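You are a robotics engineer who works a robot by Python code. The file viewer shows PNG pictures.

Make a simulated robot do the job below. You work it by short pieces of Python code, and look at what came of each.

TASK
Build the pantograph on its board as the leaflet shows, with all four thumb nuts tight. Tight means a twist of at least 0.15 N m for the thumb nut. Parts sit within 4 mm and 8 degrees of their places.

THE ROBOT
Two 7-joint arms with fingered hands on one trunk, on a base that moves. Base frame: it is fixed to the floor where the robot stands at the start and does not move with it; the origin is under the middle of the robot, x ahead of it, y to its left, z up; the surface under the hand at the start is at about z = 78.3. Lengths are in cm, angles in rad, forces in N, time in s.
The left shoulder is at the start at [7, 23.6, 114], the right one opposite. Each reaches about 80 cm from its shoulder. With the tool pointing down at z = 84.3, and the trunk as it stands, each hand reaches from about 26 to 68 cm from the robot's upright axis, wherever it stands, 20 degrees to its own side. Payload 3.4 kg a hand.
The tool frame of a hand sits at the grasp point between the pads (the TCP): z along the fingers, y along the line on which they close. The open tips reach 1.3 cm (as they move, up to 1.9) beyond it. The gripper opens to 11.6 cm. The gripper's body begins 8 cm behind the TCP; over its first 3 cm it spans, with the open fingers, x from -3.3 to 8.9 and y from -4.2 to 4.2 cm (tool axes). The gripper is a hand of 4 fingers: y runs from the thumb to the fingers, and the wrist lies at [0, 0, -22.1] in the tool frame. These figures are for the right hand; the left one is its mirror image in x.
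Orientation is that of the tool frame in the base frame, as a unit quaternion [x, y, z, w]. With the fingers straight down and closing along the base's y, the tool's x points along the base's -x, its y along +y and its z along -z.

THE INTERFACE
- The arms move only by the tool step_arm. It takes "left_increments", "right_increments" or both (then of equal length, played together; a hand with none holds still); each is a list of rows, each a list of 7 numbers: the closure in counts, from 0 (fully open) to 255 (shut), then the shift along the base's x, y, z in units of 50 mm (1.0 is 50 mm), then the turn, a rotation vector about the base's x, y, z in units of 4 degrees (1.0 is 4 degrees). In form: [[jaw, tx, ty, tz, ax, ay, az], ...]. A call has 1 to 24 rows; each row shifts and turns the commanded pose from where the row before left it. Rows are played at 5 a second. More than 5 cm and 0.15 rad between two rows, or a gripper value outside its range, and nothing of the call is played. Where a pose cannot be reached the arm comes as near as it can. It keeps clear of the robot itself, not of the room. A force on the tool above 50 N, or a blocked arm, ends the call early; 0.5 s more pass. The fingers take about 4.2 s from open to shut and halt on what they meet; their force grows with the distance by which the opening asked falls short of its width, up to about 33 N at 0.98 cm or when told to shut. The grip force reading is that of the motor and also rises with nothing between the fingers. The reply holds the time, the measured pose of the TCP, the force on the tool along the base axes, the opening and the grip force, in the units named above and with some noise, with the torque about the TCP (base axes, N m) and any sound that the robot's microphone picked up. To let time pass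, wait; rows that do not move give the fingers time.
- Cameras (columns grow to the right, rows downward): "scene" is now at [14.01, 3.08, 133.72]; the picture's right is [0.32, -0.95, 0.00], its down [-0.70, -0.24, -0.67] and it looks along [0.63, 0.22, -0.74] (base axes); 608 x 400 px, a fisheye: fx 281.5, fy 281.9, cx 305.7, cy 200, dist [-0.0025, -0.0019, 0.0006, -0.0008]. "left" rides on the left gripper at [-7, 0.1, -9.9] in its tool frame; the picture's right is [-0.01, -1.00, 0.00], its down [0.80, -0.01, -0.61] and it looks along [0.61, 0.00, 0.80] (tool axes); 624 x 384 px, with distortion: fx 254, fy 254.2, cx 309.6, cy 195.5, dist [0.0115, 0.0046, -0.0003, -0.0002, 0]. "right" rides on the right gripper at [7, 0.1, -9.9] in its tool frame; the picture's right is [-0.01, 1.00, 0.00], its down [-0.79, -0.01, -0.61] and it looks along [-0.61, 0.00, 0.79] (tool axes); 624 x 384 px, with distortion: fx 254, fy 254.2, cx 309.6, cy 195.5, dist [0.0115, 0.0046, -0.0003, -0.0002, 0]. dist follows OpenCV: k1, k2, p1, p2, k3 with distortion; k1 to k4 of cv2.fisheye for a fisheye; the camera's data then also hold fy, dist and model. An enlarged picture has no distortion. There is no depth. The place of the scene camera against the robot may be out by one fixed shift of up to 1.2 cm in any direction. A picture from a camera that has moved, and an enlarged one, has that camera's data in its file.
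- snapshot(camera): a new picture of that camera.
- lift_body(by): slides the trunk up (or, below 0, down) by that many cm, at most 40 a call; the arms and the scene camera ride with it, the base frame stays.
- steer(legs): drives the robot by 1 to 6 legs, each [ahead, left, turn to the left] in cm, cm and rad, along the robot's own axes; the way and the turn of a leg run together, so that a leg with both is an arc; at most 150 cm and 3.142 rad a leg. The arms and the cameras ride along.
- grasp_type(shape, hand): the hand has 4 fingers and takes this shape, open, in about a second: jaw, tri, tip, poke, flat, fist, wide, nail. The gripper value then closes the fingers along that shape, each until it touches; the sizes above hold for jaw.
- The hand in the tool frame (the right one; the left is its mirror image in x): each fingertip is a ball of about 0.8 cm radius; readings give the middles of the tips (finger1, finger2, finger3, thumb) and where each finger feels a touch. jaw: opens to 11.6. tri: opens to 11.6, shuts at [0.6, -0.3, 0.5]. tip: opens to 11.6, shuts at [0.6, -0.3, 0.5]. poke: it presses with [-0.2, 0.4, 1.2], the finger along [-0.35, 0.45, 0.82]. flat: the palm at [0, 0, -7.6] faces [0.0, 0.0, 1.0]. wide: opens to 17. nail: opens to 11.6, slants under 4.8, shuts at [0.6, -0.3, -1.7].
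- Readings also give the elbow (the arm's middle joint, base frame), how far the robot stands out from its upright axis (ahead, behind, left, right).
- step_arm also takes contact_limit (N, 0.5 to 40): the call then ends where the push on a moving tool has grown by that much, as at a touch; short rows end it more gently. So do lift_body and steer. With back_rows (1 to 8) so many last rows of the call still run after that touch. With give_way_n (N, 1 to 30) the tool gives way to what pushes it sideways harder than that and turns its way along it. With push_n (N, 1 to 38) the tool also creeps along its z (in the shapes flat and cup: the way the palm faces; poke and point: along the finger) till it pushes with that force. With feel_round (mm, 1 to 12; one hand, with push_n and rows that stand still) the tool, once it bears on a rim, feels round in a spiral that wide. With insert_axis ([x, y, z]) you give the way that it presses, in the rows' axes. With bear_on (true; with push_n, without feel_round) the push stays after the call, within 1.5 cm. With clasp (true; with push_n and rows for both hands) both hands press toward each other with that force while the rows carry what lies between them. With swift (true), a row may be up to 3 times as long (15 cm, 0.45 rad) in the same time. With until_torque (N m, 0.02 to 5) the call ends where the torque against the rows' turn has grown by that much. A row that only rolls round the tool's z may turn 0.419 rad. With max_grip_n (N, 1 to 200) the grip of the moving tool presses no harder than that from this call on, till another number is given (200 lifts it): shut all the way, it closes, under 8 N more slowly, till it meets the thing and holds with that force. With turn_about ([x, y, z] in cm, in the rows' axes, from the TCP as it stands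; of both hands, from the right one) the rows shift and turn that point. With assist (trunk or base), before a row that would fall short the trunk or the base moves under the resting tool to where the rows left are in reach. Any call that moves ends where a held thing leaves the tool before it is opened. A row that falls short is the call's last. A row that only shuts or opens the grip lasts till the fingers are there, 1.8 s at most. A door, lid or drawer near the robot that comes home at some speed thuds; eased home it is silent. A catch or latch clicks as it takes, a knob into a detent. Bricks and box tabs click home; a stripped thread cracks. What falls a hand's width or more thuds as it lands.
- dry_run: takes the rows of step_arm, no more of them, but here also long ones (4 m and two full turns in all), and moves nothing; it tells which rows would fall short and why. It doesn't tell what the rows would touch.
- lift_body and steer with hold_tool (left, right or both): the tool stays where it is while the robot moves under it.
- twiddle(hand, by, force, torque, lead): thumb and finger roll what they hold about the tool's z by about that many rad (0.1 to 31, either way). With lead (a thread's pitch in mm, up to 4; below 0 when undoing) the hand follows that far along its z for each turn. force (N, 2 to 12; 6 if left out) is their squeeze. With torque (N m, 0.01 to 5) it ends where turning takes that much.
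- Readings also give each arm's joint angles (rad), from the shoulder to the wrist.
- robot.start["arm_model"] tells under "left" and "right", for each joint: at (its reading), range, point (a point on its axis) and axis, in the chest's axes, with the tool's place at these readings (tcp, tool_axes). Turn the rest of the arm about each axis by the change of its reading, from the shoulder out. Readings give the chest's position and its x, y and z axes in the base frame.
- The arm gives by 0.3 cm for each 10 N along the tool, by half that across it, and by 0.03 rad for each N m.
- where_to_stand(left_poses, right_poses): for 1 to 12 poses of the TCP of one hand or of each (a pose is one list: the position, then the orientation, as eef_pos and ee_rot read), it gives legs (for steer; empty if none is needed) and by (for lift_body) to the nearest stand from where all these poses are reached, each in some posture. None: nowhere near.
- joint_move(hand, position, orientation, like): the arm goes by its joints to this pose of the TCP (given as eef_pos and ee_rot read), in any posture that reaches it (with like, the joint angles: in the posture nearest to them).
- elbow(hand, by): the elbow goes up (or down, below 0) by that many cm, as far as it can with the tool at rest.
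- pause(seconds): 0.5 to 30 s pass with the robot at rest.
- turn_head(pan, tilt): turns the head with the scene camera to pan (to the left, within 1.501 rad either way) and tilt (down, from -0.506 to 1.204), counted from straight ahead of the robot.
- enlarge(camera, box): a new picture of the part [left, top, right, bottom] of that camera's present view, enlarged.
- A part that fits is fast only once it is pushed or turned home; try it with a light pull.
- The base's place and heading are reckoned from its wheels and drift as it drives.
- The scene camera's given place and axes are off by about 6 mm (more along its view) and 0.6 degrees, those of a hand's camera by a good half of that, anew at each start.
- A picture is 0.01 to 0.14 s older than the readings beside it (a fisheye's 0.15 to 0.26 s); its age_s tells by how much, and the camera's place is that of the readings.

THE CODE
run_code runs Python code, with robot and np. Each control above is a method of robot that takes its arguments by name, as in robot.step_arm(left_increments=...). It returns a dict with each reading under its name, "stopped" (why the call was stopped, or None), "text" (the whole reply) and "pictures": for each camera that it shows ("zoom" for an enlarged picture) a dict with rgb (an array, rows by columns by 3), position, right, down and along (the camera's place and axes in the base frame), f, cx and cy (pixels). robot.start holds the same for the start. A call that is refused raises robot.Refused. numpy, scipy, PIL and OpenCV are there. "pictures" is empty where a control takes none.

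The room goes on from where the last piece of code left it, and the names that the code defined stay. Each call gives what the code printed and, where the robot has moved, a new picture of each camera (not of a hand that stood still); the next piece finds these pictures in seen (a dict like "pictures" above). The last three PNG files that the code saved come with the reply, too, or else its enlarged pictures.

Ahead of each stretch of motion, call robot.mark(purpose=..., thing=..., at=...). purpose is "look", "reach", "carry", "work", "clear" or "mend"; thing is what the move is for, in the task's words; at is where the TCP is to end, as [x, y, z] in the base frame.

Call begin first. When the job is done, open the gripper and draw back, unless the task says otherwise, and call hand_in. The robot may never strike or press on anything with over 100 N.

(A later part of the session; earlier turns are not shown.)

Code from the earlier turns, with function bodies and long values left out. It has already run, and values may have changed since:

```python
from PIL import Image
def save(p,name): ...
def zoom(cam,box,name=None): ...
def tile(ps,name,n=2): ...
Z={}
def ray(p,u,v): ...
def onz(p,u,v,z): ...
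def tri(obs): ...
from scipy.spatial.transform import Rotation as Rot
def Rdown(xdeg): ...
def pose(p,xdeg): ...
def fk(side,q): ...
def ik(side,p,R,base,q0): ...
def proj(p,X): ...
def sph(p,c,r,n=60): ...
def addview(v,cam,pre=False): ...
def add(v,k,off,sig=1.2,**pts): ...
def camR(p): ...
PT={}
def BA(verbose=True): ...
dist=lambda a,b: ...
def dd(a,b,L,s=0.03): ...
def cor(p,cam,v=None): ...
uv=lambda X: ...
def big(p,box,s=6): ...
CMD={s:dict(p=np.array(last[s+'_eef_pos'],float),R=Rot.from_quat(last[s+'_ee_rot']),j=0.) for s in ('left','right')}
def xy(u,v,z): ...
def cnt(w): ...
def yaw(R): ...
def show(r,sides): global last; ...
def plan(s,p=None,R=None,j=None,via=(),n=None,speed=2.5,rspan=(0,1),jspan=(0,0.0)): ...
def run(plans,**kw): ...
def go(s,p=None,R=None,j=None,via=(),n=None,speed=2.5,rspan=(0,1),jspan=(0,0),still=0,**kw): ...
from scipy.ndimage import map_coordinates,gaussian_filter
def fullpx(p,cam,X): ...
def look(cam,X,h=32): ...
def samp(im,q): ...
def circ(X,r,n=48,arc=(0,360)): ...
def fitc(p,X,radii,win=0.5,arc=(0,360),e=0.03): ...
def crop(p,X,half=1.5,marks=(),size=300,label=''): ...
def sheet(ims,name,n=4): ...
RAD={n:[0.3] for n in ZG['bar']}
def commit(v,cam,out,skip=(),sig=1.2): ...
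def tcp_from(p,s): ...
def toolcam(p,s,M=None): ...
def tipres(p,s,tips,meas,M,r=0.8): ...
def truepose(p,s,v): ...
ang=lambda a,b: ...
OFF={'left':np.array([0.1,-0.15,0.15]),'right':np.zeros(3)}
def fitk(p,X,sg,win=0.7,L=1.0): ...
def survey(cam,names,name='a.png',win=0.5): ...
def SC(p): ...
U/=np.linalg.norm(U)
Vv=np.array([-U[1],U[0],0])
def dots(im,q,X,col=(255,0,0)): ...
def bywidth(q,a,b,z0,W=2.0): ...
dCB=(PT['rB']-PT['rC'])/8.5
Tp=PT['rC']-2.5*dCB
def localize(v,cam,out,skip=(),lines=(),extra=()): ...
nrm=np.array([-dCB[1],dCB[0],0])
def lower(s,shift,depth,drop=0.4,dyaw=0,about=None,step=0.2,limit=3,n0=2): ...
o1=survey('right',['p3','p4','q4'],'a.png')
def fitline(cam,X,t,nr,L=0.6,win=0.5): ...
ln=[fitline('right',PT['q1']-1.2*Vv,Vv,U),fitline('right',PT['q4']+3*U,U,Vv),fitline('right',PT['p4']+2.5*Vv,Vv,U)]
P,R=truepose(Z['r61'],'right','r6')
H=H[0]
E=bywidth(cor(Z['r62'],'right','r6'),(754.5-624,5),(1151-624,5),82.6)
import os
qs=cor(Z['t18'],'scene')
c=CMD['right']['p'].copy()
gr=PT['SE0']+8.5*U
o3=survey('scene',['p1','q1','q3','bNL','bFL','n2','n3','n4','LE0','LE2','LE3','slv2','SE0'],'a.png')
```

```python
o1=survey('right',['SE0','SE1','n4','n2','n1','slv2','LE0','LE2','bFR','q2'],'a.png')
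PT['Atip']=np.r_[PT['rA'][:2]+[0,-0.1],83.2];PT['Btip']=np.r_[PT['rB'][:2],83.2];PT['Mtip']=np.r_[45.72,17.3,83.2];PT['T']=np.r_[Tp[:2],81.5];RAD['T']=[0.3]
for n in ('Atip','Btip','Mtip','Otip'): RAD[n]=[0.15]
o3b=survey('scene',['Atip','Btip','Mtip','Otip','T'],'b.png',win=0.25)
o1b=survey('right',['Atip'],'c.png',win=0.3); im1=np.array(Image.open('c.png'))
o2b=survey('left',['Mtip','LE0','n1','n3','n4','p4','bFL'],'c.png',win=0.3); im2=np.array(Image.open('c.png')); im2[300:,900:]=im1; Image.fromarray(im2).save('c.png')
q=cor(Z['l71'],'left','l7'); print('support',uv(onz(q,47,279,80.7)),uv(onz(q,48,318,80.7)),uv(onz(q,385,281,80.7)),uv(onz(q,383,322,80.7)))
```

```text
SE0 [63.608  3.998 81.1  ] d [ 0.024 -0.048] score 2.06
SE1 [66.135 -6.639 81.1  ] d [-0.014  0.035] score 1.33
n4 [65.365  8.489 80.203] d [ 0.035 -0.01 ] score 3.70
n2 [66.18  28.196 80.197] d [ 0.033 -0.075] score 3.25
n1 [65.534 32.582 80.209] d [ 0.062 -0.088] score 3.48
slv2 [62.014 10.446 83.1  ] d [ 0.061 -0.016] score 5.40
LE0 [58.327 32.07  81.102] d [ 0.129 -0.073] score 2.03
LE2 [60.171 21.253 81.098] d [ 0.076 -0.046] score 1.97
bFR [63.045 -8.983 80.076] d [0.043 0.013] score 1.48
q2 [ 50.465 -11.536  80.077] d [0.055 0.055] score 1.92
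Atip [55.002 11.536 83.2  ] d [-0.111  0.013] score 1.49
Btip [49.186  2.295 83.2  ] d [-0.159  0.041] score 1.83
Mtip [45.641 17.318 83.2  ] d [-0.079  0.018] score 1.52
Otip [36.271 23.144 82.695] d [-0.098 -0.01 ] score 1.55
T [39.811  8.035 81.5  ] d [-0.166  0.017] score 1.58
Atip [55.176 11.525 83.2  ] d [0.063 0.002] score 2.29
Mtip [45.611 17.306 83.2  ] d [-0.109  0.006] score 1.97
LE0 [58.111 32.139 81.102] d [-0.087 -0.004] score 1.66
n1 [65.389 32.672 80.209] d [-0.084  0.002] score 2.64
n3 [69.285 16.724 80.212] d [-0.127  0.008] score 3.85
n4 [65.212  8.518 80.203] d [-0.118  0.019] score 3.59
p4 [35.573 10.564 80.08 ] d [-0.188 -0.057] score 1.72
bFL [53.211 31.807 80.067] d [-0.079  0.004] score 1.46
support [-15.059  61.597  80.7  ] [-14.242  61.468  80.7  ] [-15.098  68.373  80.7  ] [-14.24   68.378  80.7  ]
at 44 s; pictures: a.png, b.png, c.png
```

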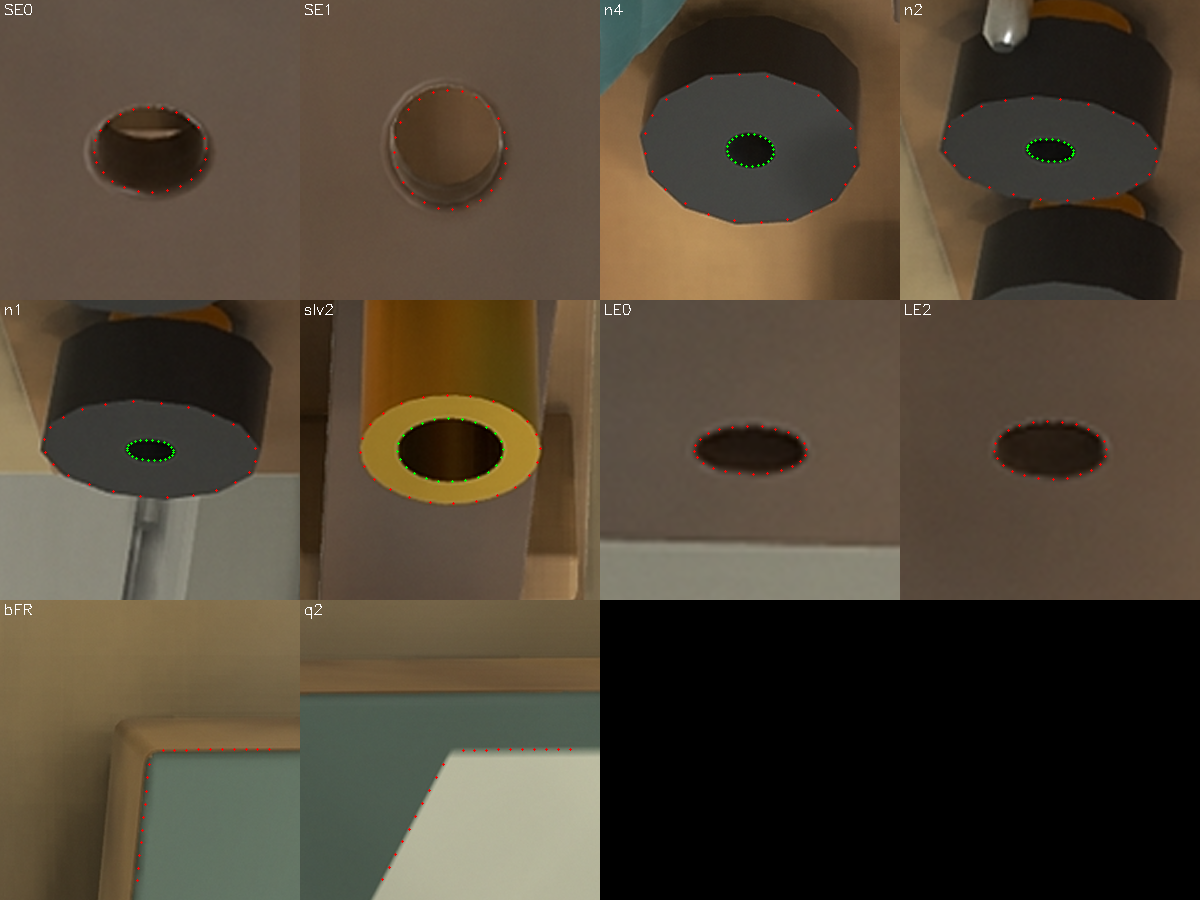

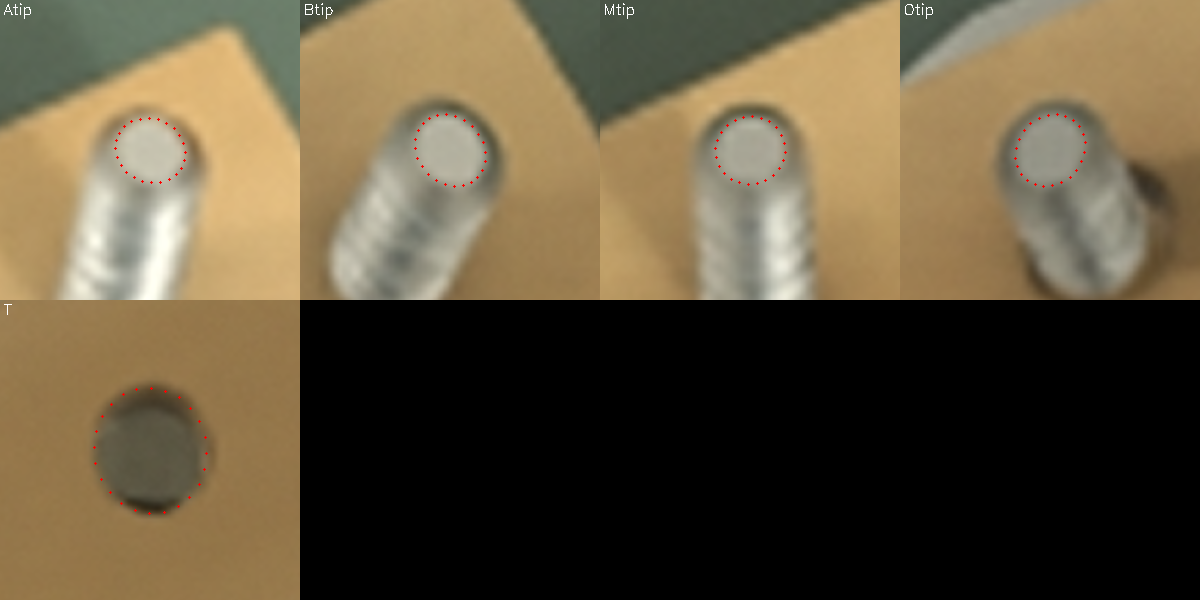

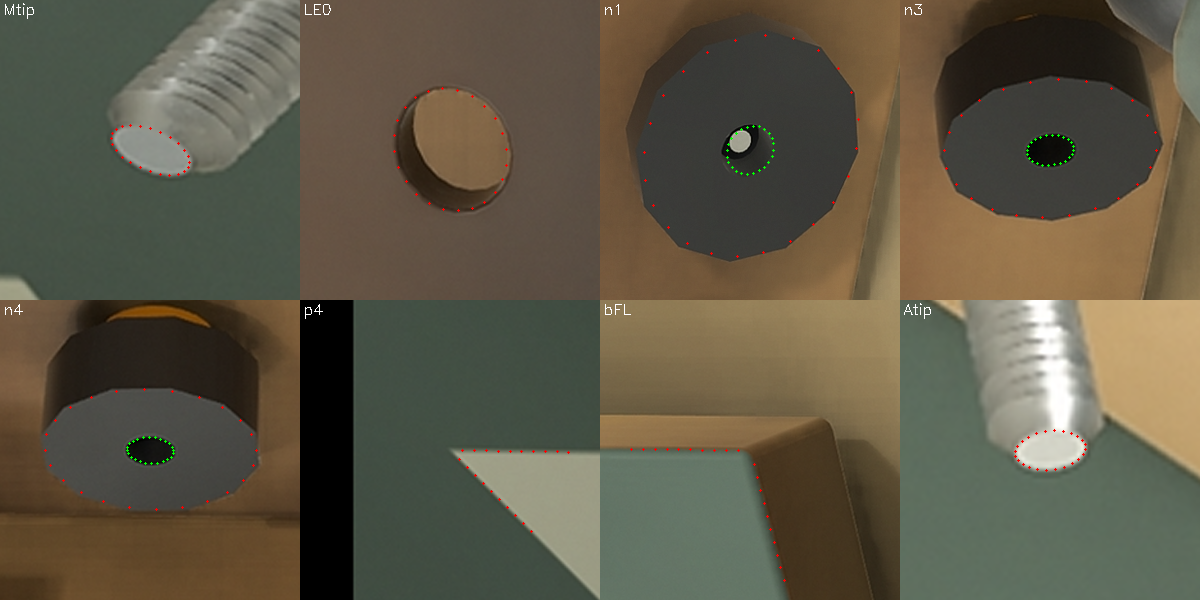

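```python
localize('r7','right',o1,skip=('SE0','SE1')); localize('l8','left',o2b,skip=('Mtip',))
def tr(*a): return tri([(cor(o[n][0],cam,v),*o[n][1]) for o,n,cam,v in a])
def at(o,n,cam,v,z): return onz(cor(o[n][0],cam,v),*o[n][1],z)
A=tr((o3b,'Atip','scene','s10'),(o1b,'Atip','right','r7'));M=tr((o3b,'Mtip','scene','s10'),(o2b,'Mtip','left','l8'));print(A,M)
zt=(A[0][2]+M[0][2])/2
for n in ('Atip','Btip','Mtip'): PT[n]=at(o3b,n,'scene','s10',zt)
PT['T']=at(o3b,'T','scene','s10',81.45)
for n in ('SE0','SE1'): PT[n]=at(o1,n,'right','r7',81.1)
print([(n,PT[n]) for n in ('Atip','Btip','Mtip','T','SE0','SE1')],dist('Atip','Btip'),dist('Mtip','T'),dist('T','Btip'),ang(PT['Atip'],PT['Btip']),ang(PT['Mtip'],PT['T']))
P,R=truepose(o1['n4'][0],'right','r7'); print('right off',P-CMD['right']['p'],yaw(R)-yaw(CMD['right']['R']))
dE=PT['slv2']-PT['LE0'];dE[2]=0;dE/=np.linalg.norm(dE);aE=ang(0*dE,dE);nE=np.array([-dE[1],dE[0],0])
OFF['left']=np.array([0.17,-0.2,0.17])
gp=PT['LE0']+6.6*dE+0.12*nE+[0,0,0.18]-OFF['left']
robot.mark(purpose="reach",thing="long dark bar",at=gp.round(1).tolist())
r=go('left',gp,aE+0.1,j=cnt(3.4),via=[gp+[0,0,3.5]],n=9,rspan=(0,0.6),contact_limit=5)
o2=survey('left',['LE0','LE1','LE2','LE3','n1','n2','bFL'],'a.png')
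```

```text
r7 res [-0.4 -0.2 -0.9 -0.  -0.3  0.1  0.2 -0.2  1.   0.1  0.1 -0.   0.1  1.2  0.1 -0.6] corr [-0.024 -0.031  0.042] [ 0.005 -0.001  0.058]
l8 res [ 0.4 -0.2 -0.4  0.4  0.6  0.   0.1  0.2  0.2 -0.2 -0.5 -0.1] corr [ 0.043 -0.002  0.009] [ 0.017 -0.119  0.066]
(array([55.09, 11.54, 83.2 ]), [0.01, 0.01]) (array([45.73, 17.31, 83.19]), [0.0, 0.0])
[('Atip', array([55.084, 11.532, 83.195])), ('Btip', array([49.276,  2.297, 83.195])), ('Mtip', array([45.727, 17.304, 83.195])), ('T', array([39.918,  8.032, 81.45 ])), ('SE0', array([63.561,  4.003, 81.1  ])), ('SE1', array([66.105, -6.658, 81.1  ]))] 10.909440997592837 10.94200835846937 10.975751883137805 -122.16795060379148 -122.06984970164523
right off [-0.193 -0.097  0.022] -0.028606162935204793
  >> left joints allow a turn about the tool's z of: [3.665, -2.618]
left t 48.2 pos [59.38, 25.49, 81.35] cmd [59.27 25.86 81.11] yaw -80.19/-80.08 zax [-0.012  0.005] F [-0.5, -0.5, -0.4] T [0.02, 0.0, 0.01] w 3.51 g 0.1
   q [0.981, 0.59, -1.246, 1.459, -2.046, 1.503, 0.731] tips [[-1.9, 2.5, 0.42], [1.88, 2.5, 0.39], [1.92, -2.52, 0.37], [-1.9, -2.49, 0.38]] chest [15.05, -2.88, 120.13]
LE0 [58.258 32.224 81.102] d [0.06  0.081] score 1.50
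LE1 [59.427 25.108 81.098] d [-0.05   0.189] score 2.15
LE2 [60.04  21.555 81.098] d [-0.056  0.257] score 2.50
LE3 [60.646 17.995 81.1  ] d [-0.062  0.306] score 2.61
n1 [65.342 32.722 80.209] d [-0.13   0.052] score 2.93
n2 [65.997 28.355 80.197] d [-0.15   0.085] score 3.82
at 48 s; pictures: scene, left, a.png
```

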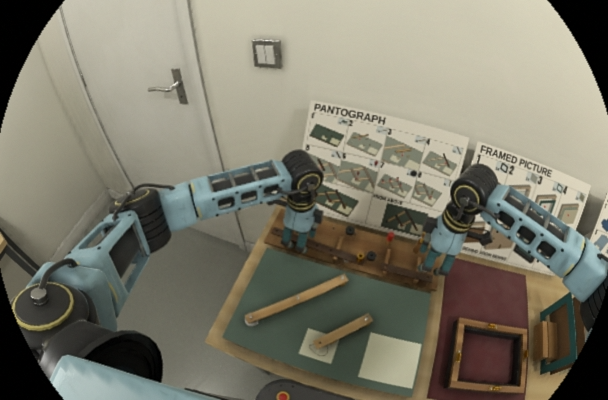

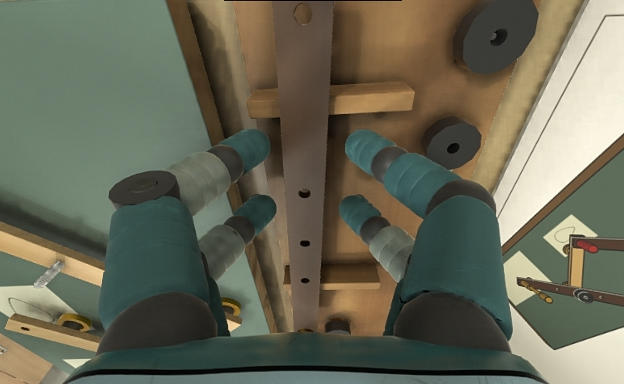

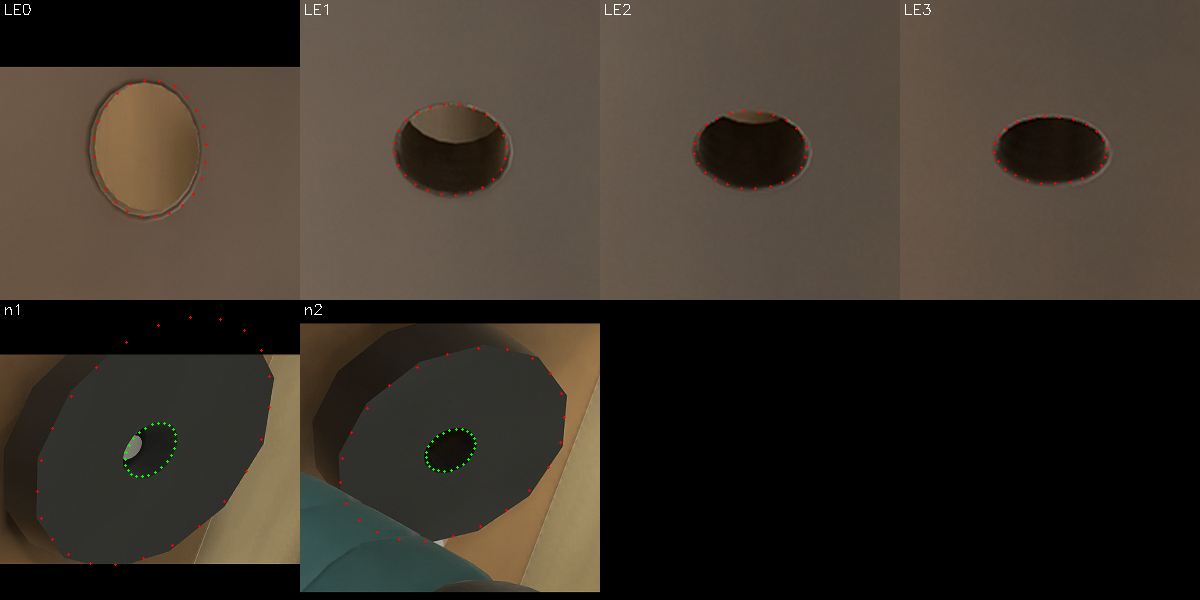

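```python
localize('l9','left',o2)
P,R=truepose(o2['n1'][0],'left','l9'); print(P,yaw(R),R.as_matrix()[:,2],P-CMD['left']['p'])
a,b=R.inv().apply(PT['LE0']-P),R.inv().apply(PT['LE2']-P); print(a,b)
dz=(a[2]*.4+b[2]*.6)-0.17; dy=(a[1]*.4+b[1]*.6)-0.05
assert abs(dz)<0.3
r=go('left',CMD['left']['p']+[0,0,-dz]-dy*nE,j=cnt(1.2),n=1,still=3,max_grip_n=20)
Z['l91']=zoom('left',[252,0,356,64]);Z['l92']=zoom('left',[252,225,356,289]);tile([Z['l91'],Z['l92']],'a.png')
```

```text
l9 res [-7.2  0.2  1.1 -0.1 -0.   0.1 -0.6 -0.3  0.2  1.3  2.  -2.3] corr [-0.004 -0.071  0.188] [ 0.045 -0.043  0.13 ]
[59.625 25.548 81.357] -80.08471542744495 [-0.01   0.006 -1.   ] [ 0.353 -0.313  0.245]
[-6.741  0.268  0.306] [4.268 0.267 0.23 ]
  >> left_mean force: [0.04, 0.3, 0.27]
  >> left_touch: [[-1.89, 1.06, 0.4], [1.86, 1.14, 0.42], [1.94, -0.96, 0.39], [-1.89, -0.89, 0.43]]
  >> right_mean force: [0.01, 0.18, 0.37]
  >> left joints allow a turn about the tool's z of: [3.84, -2.618]
left t 49.5 pos [59.32, 25.53, 81.23] cmd [59.06 25.82 81.02] yaw -80.19/-80.08 zax [-0.012  0.005] F [-0.1, 0.9, 0.1] T [-0.01, -0.05, 0.0] w 1.72 g 17.5
   q [0.977, 0.593, -1.246, 1.466, -2.047, 1.501, 0.737] tips [[-1.96, 1.61, 0.33], [1.95, 1.65, 0.49], [1.91, -1.41, 0.38], [-1.92, -1.36, 0.37]] chest [15.06, -2.88, 120.13]
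at 49 s; pictures: scene, left, a.png
```

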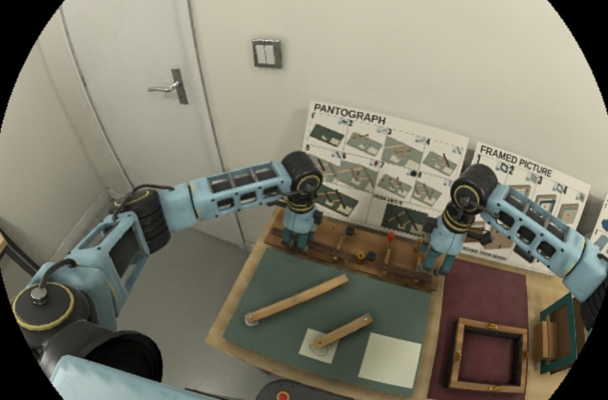

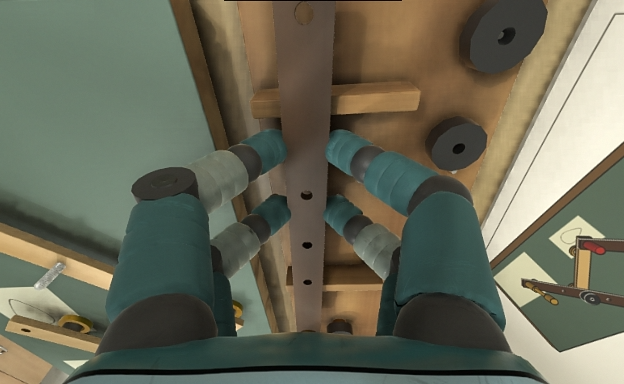

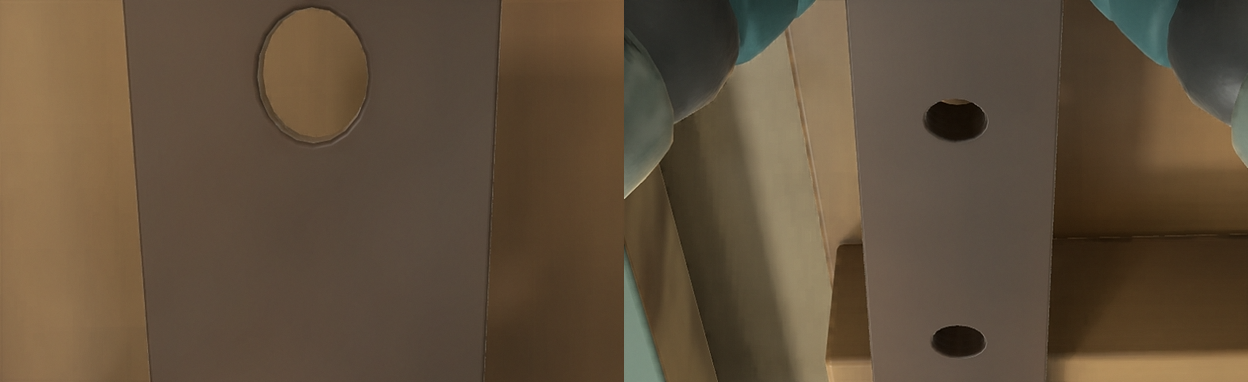

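```python
h0=onz(toolcam(Z['l91'],'left'),313.5,76,0.2); h2=onz(toolcam(Z['l92'],'left'),955-624,120,0.14); print(h0,h2,np.linalg.norm(h0-h2),ang(h0,h2))
Rt=Rdown(ang(PT['Atip'],PT['Btip'])+ang(h0,h2))
OFF['left']=np.array([0.15,-0.25,0.2])
mid=(PT['Atip']+PT['Btip'])/2
tp=np.r_[mid[:2],84.45]-Rt.apply((h0+h2)/2)-OFF['left']; print(tp)
c=CMD['left']['p']
kw=dict(via=[c+[0,0,6],tp+[0,0,2.6]],n=16,rspan=(0.15,0.85))
print(robot.dry_run(left_increments=plan('left',tp,Rt,**kw)[0])['text'])
robot.mark(purpose="carry",thing="long dark bar",at=(tp-[0,0,2.5]).round(1).tolist())
r=go('left',tp,Rt,**kw)
Z['la1']=zoom('left',[252,0,356,64]);Z['la2']=zoom('left',[252,225,356,289]);tile([Z['la1'],Z['la2']],'a.png')
Z['t24']=zoom('scene',[320,255,420,380],'b.png')
```

```text
[-6.771  0.202  0.2  ] [4.33  0.124 0.14 ] 11.101943343656638 -0.4048905152266176
[51.51   6.048 84.42 ]
every row is in reach
left fingertips at the last pose, as now bent (base frame): [[51.3, 8.3, 84.2], [49.3, 5.1, 84.1], [51.8, 3.4, 84.1], [53.9, 6.6, 84.1]]
  >> left_touch: [[-1.85, 1.09, 0.38], [1.97, 1.06, 0.43], [1.87, -0.91, 0.3], [-1.94, -0.99, 0.47]]
  >> left joints allow a turn about the tool's z of: [3.665, -2.793]
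left t 54.0 pos [51.72, 5.84, 84.55] cmd [51.51  6.05 84.42] yaw -122.36/-122.57 zax [-0.003  0.005] F [0.0, -0.1, -1.0] T [0.04, 0.01, 0.02] w 1.74 g 18.7
   q [1.03, 0.3, -1.431, 1.752, -2.084, 1.634, 0.59] tips [[-1.96, 1.61, 0.33], [1.92, 1.52, 0.37], [1.91, -1.41, 0.38], [-1.92, -1.36, 0.37]] chest [14.91, -2.84, 119.99]
at 54 s; pictures: scene, left, a.png, b.png
```

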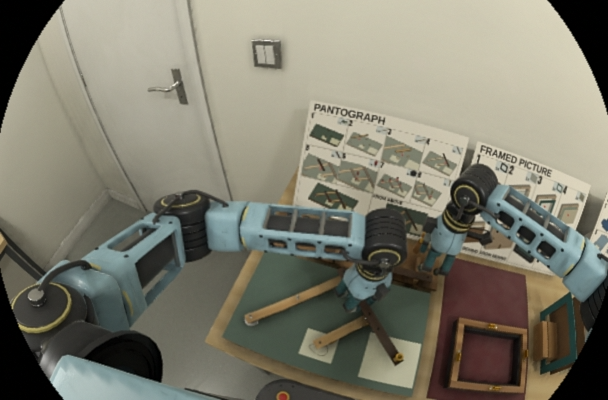

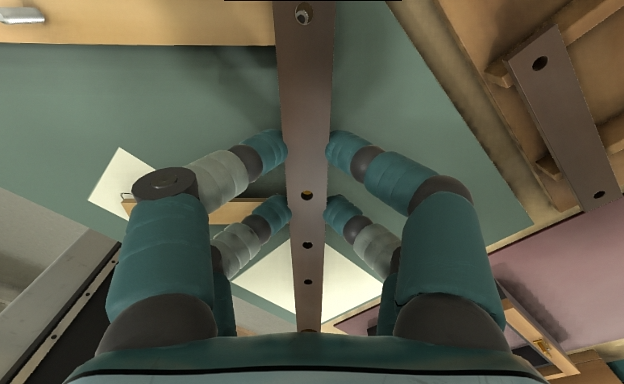

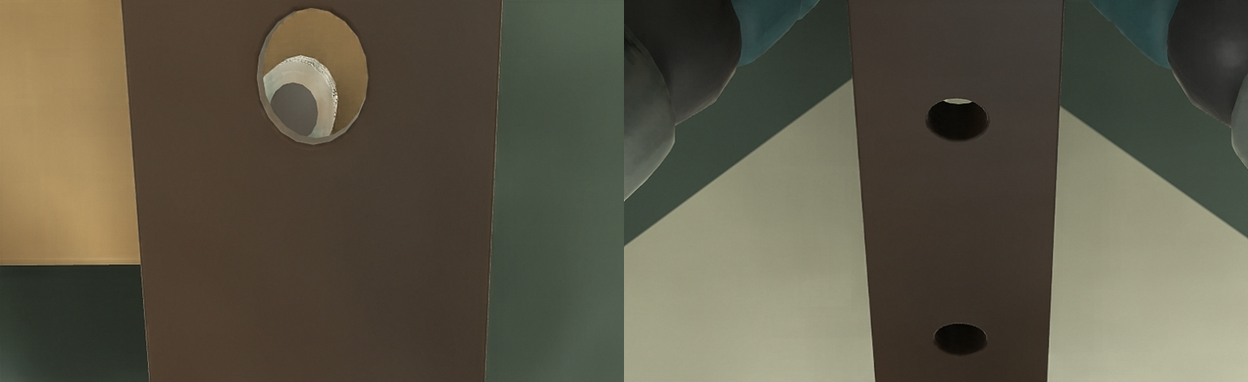

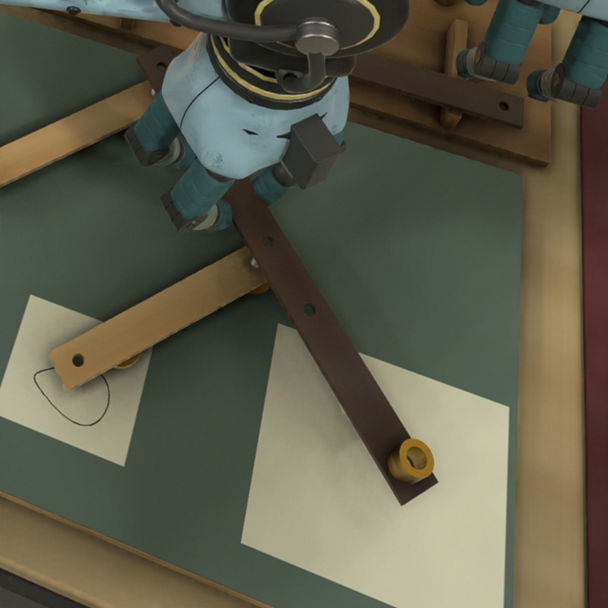

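```python
o2=survey('left',['p1','p4','bFR','SE0','SE1'],'a.png'); im1=np.array(Image.open('a.png'))
localize('la','left',o2,extra=[(Z['la1'],np.array([294,110]),PT['Atip'])],lines=[(Z['la2'],(0,246),PT['q1'],U),(Z['la2'],(623,237),PT['q1'],Vv)])
o3=survey('scene',['p1','p3','q1','q4','q3','q2','bNL','bFR'],'b.png'); localize('s11','scene',o3)
P,R=truepose(Z['la1'],'left','la'); print(P,yaw(R),R.as_matrix()[:,2],P-CMD['left']['p'])
PT['H0']=onz(cor(Z['la1'],'left','la'),312.5,77,P[2]-0.17);PT['H2']=onz(cor(Z['la2'],'left','la'),957.5-624,119,P[2]-0.15);PT['H3']=onz(cor(Z['la2'],'left','la'),960-624,339,P[2]-0.15)
for n in ('H0','H2','H3'): RAD[n]=[0.3]
o3b=survey('scene',['H0','H2','H3'],'b.png',win=0.3)
HH=[tri([(cor(Z[k],'left','la'),*a),(cor(o3b[n][0],'scene','s11'),*o3b[n][1])]) for n,k,a in (('H0','la1',(312.5,77)),('H2','la2',(957.5-624,119)),('H3','la2',(960-624,339)))]
print(HH,np.linalg.norm(HH[0][0]-HH[1][0])); print(HH[0][0]-PT['Atip'],HH[1][0]-PT['Btip'],ang(HH[0][0],HH[2][0]),ang(PT['Atip'],PT['Btip']))
```

```text
p1 [41.674 12.044 80.075] d [0.071 0.032] score 1.94
p4 [35.853 10.652 80.08 ] d [0.092 0.03 ] score 1.81
bFR [63.007 -8.882 80.076] d [0.006 0.114] score 1.88
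SE0 [63.544  4.058 81.1  ] d [-0.017  0.055] score 2.31
SE1 [66.097 -6.547 81.1  ] d [-0.008  0.111] score 2.25
la res [ 0.6 -0.   0.  -0.2 -0.7  0.2  1.5 -0.5 -1.1  0.5 -0.9 -0.2 -0.8 -0.1] corr [-0.039 -0.014  0.052] [-0.035 -0.018  0.02 ]
p1 [41.512 12.027 80.075] d [-0.091  0.014] score 1.64
p3 [37.284  3.797 80.081] d [-0.104 -0.002] score 1.68
q1 [47.557 -0.003 80.083] d [-0.091  0.023] score 1.59
q4 [37.613 -2.374 80.074] d [-0.116  0.001] score 1.80
q3 [ 40.372 -13.972  80.077] d [-0.108 -0.014] score 1.72
q2 [ 50.323 -11.601  80.077] d [-0.087 -0.009] score 1.68
bNL [28.91  25.994 80.074] d [-0.124  0.029] score 1.10
bFR [62.921 -9.003 80.076] d [-0.081 -0.007] score 0.93
s11 res [-0.2  0.3 -0.2 -0.1  0.5  0.5  0.2 -0.3  0.  -0.3 -0.1  0.1  0.1 -0.2 -0.2  0. ] corr [ 0.081 -0.004 -0.07 ] [ 0.001 -0.034 -0.008]
[51.881  5.789 84.585] -122.33177406537787 [-0.002  0.004 -1.   ] [ 0.37  -0.259  0.165]
H0 [55.335 11.583 84.415] d [ 0.011 -0.036] score 1.28
H2 [49.451  2.265 84.435] d [-0.038  0.069] score 1.19
H3 [47.513 -0.85  84.435] d [-0.037  0.066] score 0.97
[(array([55.34, 11.58, 84.55]), [0.04, 0.04]), (array([49.52,  2.26, 84.49]), [0.01, 0.01]), (array([47.59, -0.85, 84.48]), [0.0, 0.0])] 10.988102656964942
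[0.256 0.048 1.355] [ 0.244 -0.037  1.295] -121.94319083850834 -122.16795060379148
at 54 s; pictures: a.png, b.png
```

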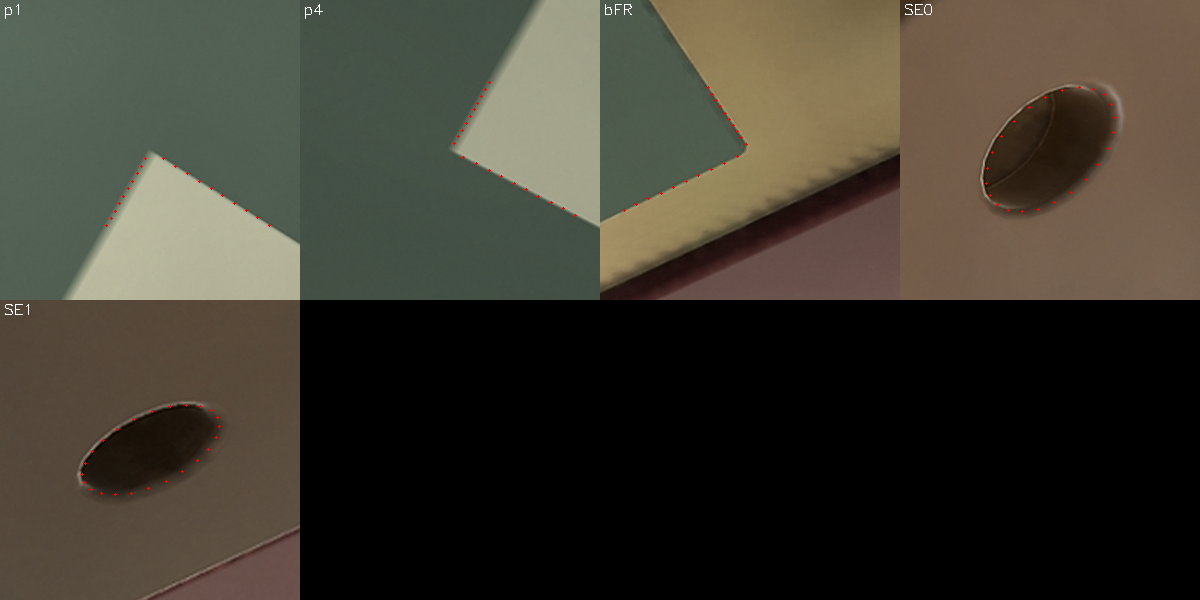

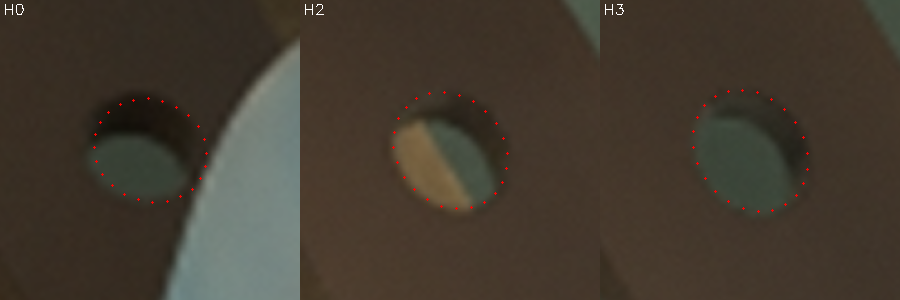

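```python
def nudge(s,shift,dz,dyaw=0,about=None,n=2,**kw):
    c=CMD[s]; Rz=Rot.from_euler('z',dyaw,degrees=True); h=c['p'] if about is None else np.array(about)
    return go(s,h+Rz.apply(c['p']-h)+np.r_[shift[:2],dz],Rz*c['R'],n=n,**kw)
r=nudge('left',[-0.24,-0.025],-0.6,-0.3,about=mid)
Z['lb1']=zoom('left',[252,0,356,64]);Z['lb2']=zoom('left',[252,225,356,289]);tile([Z['lb1'],Z['lb2']],'b.png')
o2=survey('left',['p1','p4','bFR','SE0','SE1'],'a.png')
```

```text
>> left_touch: [[-1.95, 1.19, 0.33], [1.87, 1.05, 0.41], [1.89, -0.85, 0.41], [-1.79, -0.82, 0.42]]
  >> left joints allow a turn about the tool's z of: [3.665, -2.793]
left t 55.7 pos [51.57, 5.83, 83.84] cmd [51.27  6.03 83.82] yaw -122.77/-122.87 zax [-0.006  0.006] F [1.1, 0.2, -0.5] T [0.02, -0.02, 0.02] w 1.74 g 18.7
   q [1.019, 0.3, -1.445, 1.754, -2.096, 1.621, 0.586] tips [[-1.96, 1.61, 0.33], [1.92, 1.52, 0.37], [1.91, -1.41, 0.38], [-1.92, -1.36, 0.37]] chest [14.9, -2.84, 119.99]
p1 [41.68  12.03  80.075] d [0.077 0.017] score 1.96
p4 [35.833 10.633 80.08 ] d [0.072 0.012] score 1.81
bFR [63.153 -9.06  80.076] d [ 0.151 -0.064] score 1.93
SE0 [63.676  3.995 81.1  ] d [ 0.115 -0.008] score 2.39
SE1 [66.275 -6.703 81.1  ] d [ 0.171 -0.045] score 2.31
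at 56 s; pictures: scene, left, b.png, a.png
```

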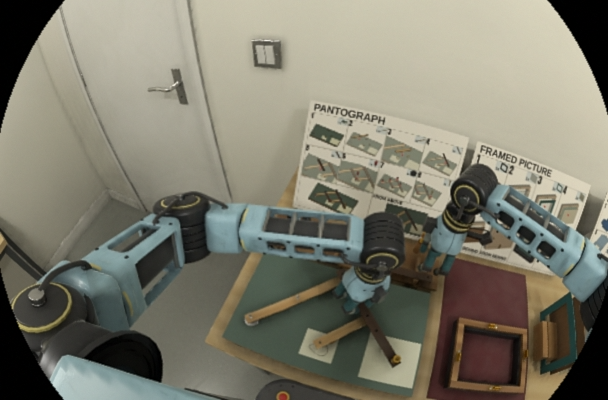

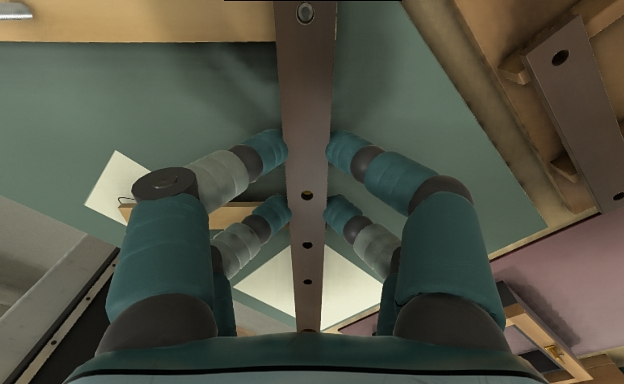

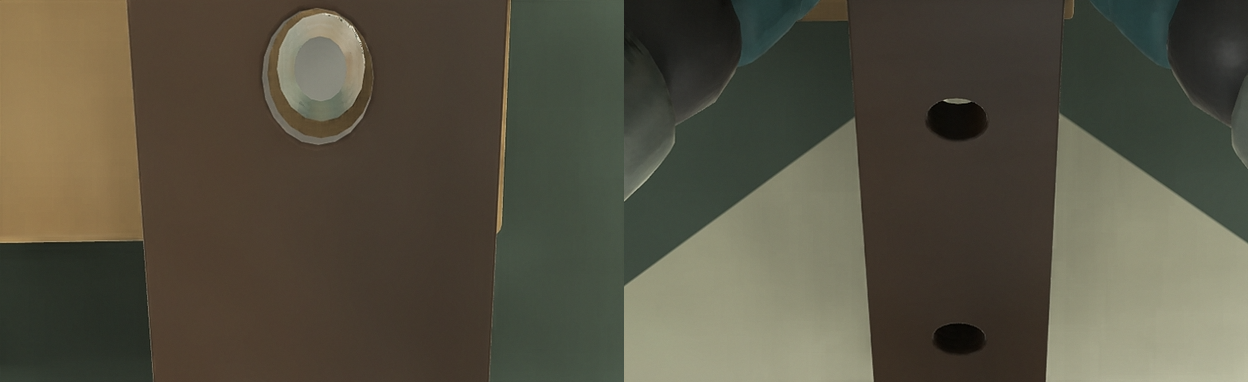

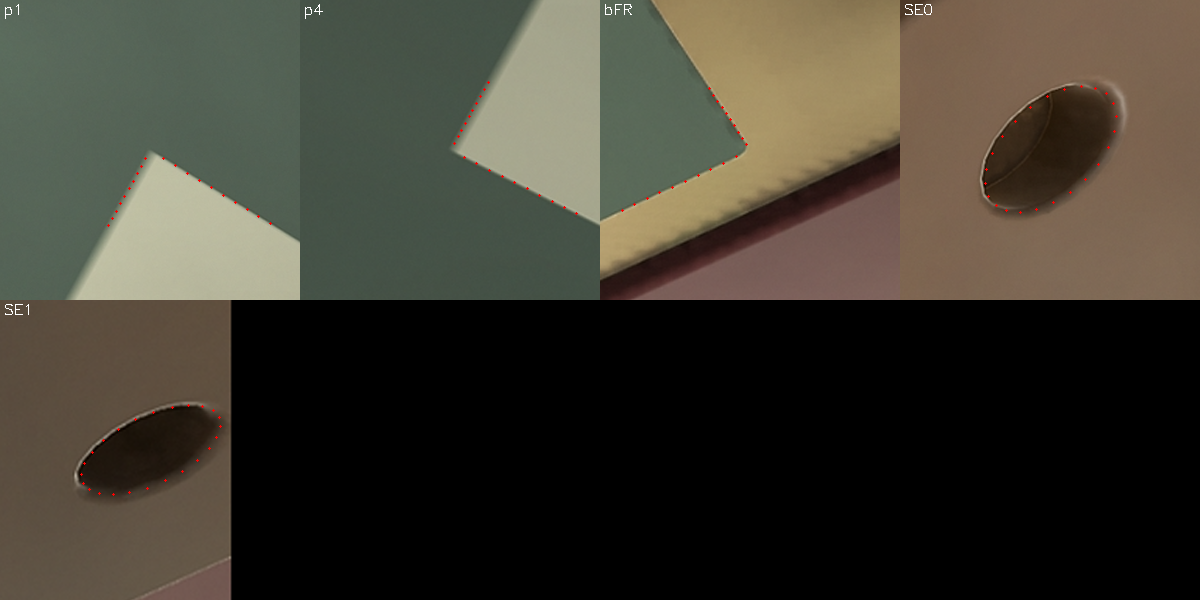

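```python
localize('lb','left',o2,extra=[(Z['lb1'],np.array([318,69]),PT['Atip'])],lines=[(Z['lb2'],(0,286),PT['q1'],U),(Z['lb2'],(623,243),PT['q1'],Vv)])
P,R=truepose(Z['lb1'],'left','lb'); print(P,yaw(R))
H0=onz(cor(Z['lb1'],'left','lb'),318,77,P[2]-0.1);H2=onz(cor(Z['lb2'],'left','lb'),957-624,119,P[2]-0.1)
print(H0-PT['Atip'],H2-PT['Btip'],np.linalg.norm(H0-H2))
e=((H0-PT['Atip'])+(H2-PT['Btip']))[:2]/2
assert np.linalg.norm((H2-PT['Btip'])[:2])<0.15
r=lower('left',-e*0.7,2.15,drop=0.2,n0=1,limit=3.5)
Z['lc1']=zoom('left',[252,0,356,64]);Z['lc2']=zoom('left',[252,225,356,289]);tile([Z['lc1'],Z['lc2']],'b.png')
o2=survey('left',['p1','p4','bFR','SE0'],'a.png'); localize('lc','left',o2); print(truepose(Z['lc1'],'left','lc')[0])
Z['t25']=zoom('scene',[320,255,420,380],'c.png')
```

```text
lb res [ 0.4  0.5  0.3  0.4 -1.1  0.4  1.2 -0.4 -1.9  1.3 -0.6 -0.9 -0.4 -0.4] corr [-0.088 -0.024 -0.032] [ 0.047  0.037 -0.019]
[51.563  5.716 83.905] -122.84712840384364
[ 0.003 -0.032  0.61 ] [-0.108 -0.1    0.61 ] 11.025522783843178
STOPPED stopped in row 11 (left hand): the force on the tool changed by as much as was asked; the commanded pose now lies on the row's line, as far along as the tool got
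  >> left_touch: [[-1.92, 1.05, 0.39], [1.89, 1.04, 0.36], [1.91, -0.9, 0.46], [-1.83, -0.91, 0.44]]
  >> left joints allow a turn about the tool's z of: [3.665, -2.793]
  >> stopped in row 11 (left hand): the force on the tool changed by as much as was asked; the commanded pose now lies on the row's line, as far along as the tool got
left t 58.7 pos [51.37, 5.86, 82.06] cmd [51.37  5.86 82.06] yaw -122.77/-122.87 zax [-0.006  0.006] F [-0.4, 1.1, -0.1] T [0.01, -0.04, 0.03] w 1.74 g 19.4
   q [0.998, 0.298, -1.468, 1.723, -2.121, 1.583, 0.574] tips [[-1.96, 1.61, 0.33], [1.92, 1.52, 0.37], [1.91, -1.41, 0.38], [-1.92, -1.36, 0.37]] chest [14.91, -2.84, 119.98]
p1 [41.535 12.039 80.075] d [-0.068  0.027] score 1.95
p4 [35.697 10.645 80.08 ] d [-0.064  0.024] score 1.79
bFR [63.135 -9.388 80.076] d [ 0.133 -0.392] score 1.77
SE0 [63.575  4.009 81.1  ] d [0.014 0.006] score 2.47
lc res [ 0.1 -0.2 -0.1  0.4 -0.8 -0.3  0.4  0.1] corr [ 0.08  -0.187 -0.011] [ 0.657  0.049 -0.087]
[51.594  5.687 82.088]
at 59 s; pictures: scene, left, b.png, a.png, c.png
```

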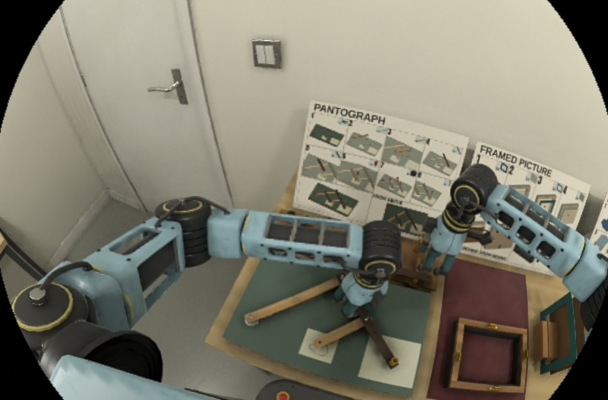

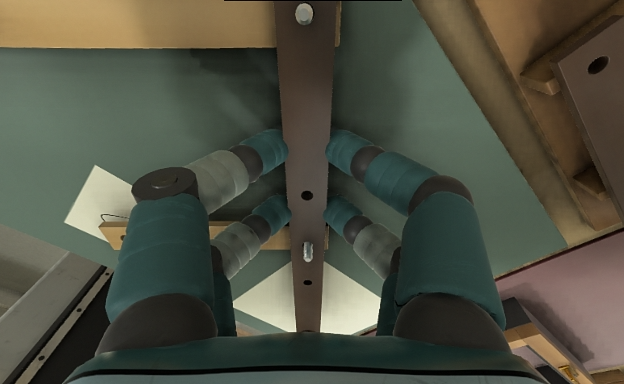

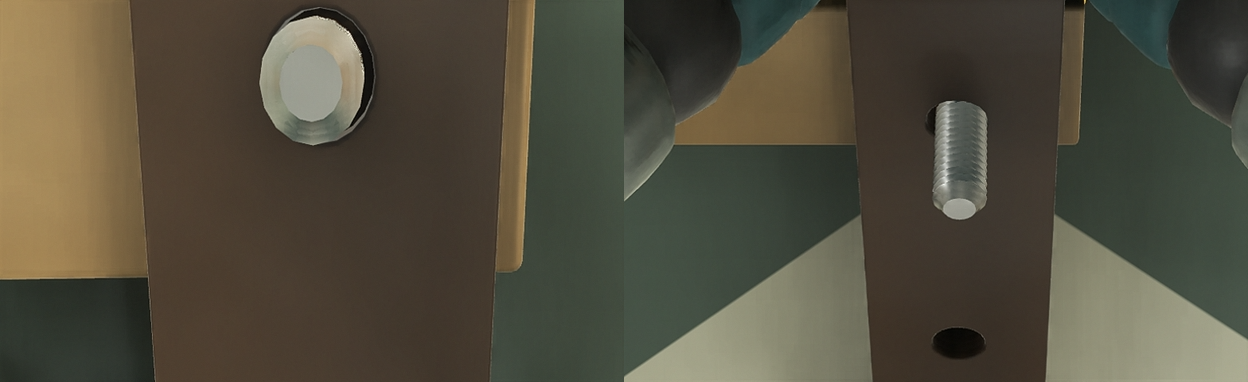

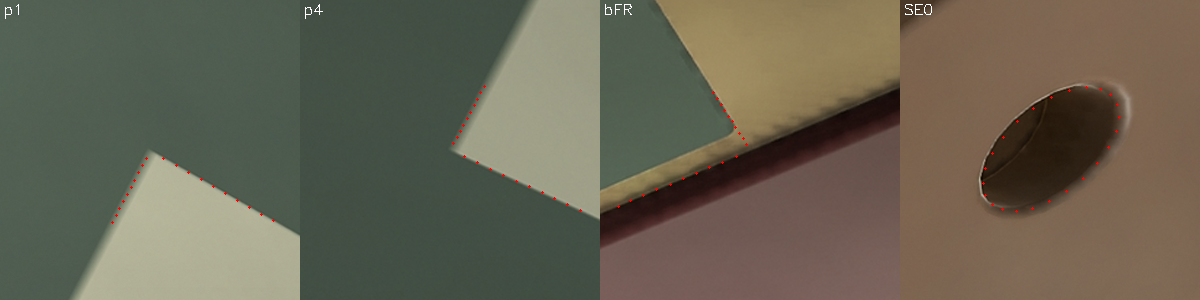

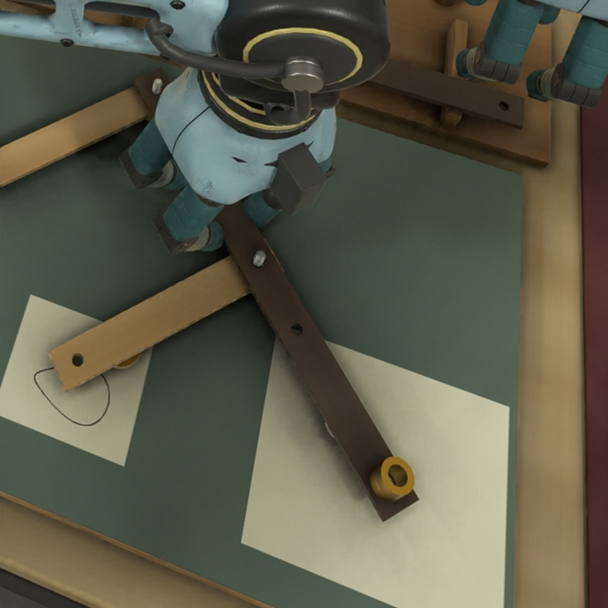

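```python
CMD['left']['p'][2]=81.95
c=CMD['left']['p'].copy(); gl=np.array([62.5,30.5,90.])
robot.mark(purpose="clear",thing="long dark bar",at=gl.tolist())
r=go('left',j=cnt(2.7),n=1)
r=go('left',gl,-105,via=[c+[0,0,6]],n=14,rspan=(0.15,1))
o3=survey('scene',['p1','p3','q3','q2','bNL','bFR','n3','n4','SE0','SE1'],'a.png'); localize('s12','scene',o3,skip=('SE0','SE1','n3','n4'))
RAD['T']=[0.31]
o3b=survey('scene',['Atip','Btip','Mtip','T'],'b.png',win=0.25)
for n in ('SE0','SE1','n3','n4'): print(n,at(o3,n,'scene','s12',PT[n][2])-PT[n])
for n in o3b: X=at(o3b,n,'scene','s12',PT[n][2]); print(n,X,X-PT[n]); PT[n]=X
print(dist('Atip','Btip'),dist('Mtip','T'),ang(PT['Mtip'],PT['T']))
```

```text
>> left_mean force: [-0.03, -0.13, 0.2]
  >> right_mean force: [-0.26, 0.08, -0.07]
  >> left joints allow a turn about the tool's z of: [3.665, -2.793]
left t 60.1 pos [51.36, 5.85, 82.07] cmd [51.3   6.07 81.95] yaw -122.77/-122.87 zax [-0.006  0.006] F [-0.8, -1.2, -1.6] T [0.04, 0.01, 0.01] w 2.84 g 0.1
   q [0.998, 0.298, -1.468, 1.723, -2.122, 1.583, 0.574] tips [[-1.9, 1.98, 0.31], [1.94, 2.05, 0.43], [1.96, -2.08, 0.39], [-1.92, -2.1, 0.45]] chest [14.9, -2.84, 119.99]
  >> left joints allow a turn about the tool's z of: [3.142, -3.142]
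left t 64.1 pos [62.64, 30.39, 90.16] cmd [62.5 30.5 90. ] yaw -104.95/-105.00 zax [-0.001  0.004] F [-0.3, -0.1, 0.3] T [0.0, 0.02, 0.01] w 2.83 g 0.0
   q [1.182, 0.639, -1.223, 1.395, -1.901, 1.618, 0.185] tips [[-1.9, 1.98, 0.31], [1.94, 2.05, 0.43], [1.96, -2.08, 0.39], [-1.92, -2.1, 0.45]] chest [15.04, -2.72, 120.02]
p1 [41.511 12.023 80.075] d [-0.092  0.011] score 1.63
p3 [37.281  3.791 80.081] d [-0.107 -0.008] score 1.67
q3 [ 40.37  -13.979  80.077] d [-0.11  -0.021] score 1.71
q2 [ 50.322 -11.609  80.077] d [-0.088 -0.018] score 1.70
bNL [28.908 25.988 80.074] d [-0.126  0.023] score 1.09
bFR [62.942 -9.02  80.076] d [-0.06  -0.024] score 0.87
n3 [69.357 16.719 80.212] d [-0.056  0.003] score 2.89
n4 [65.258  8.5   80.203] d [-0.072  0.   ] score 2.97
SE0 [63.478  4.004 81.1  ] d [-0.083  0.002] score 1.45
SE1 [66.036 -6.69  81.1  ] d [-0.068 -0.032] score 1.24
s12 res [-0.   0.3 -0.1 -0.1  0.2 -0.3  0.1  0.1  0.2 -0.2 -0.4  0.3] corr [ 0.09   0.003 -0.078] [ 0.004 -0.026 -0.007]
Atip [55.011 11.533 83.195] d [-0.073  0.001] score 1.75
Btip [49.151  2.26  83.195] d [-0.125 -0.037] score 2.07
Mtip [45.629 17.32  83.195] d [-0.099  0.015] score 1.52
T [39.825  8.06  81.45 ] d [-0.093  0.028] score 1.59
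SE0 [-0.004  0.003  0.   ]
SE1 [ 0.007 -0.02   0.   ]
n3 [ 0.022 -0.009  0.   ]
n4 [ 0.007 -0.003 -0.   ]
Atip [55.096 11.526 83.195] [ 0.012 -0.006  0.   ]
Btip [49.24   2.264 83.195] [-0.036 -0.033  0.   ]
Mtip [45.724 17.307 83.195] [-0.004  0.002  0.   ]
T [39.927  8.059 81.45 ] [0.009 0.026 0.   ]
10.957835615680395 10.914810583624933 -122.08172771898766
at 64 s; pictures: scene, left, a.png, b.png
```

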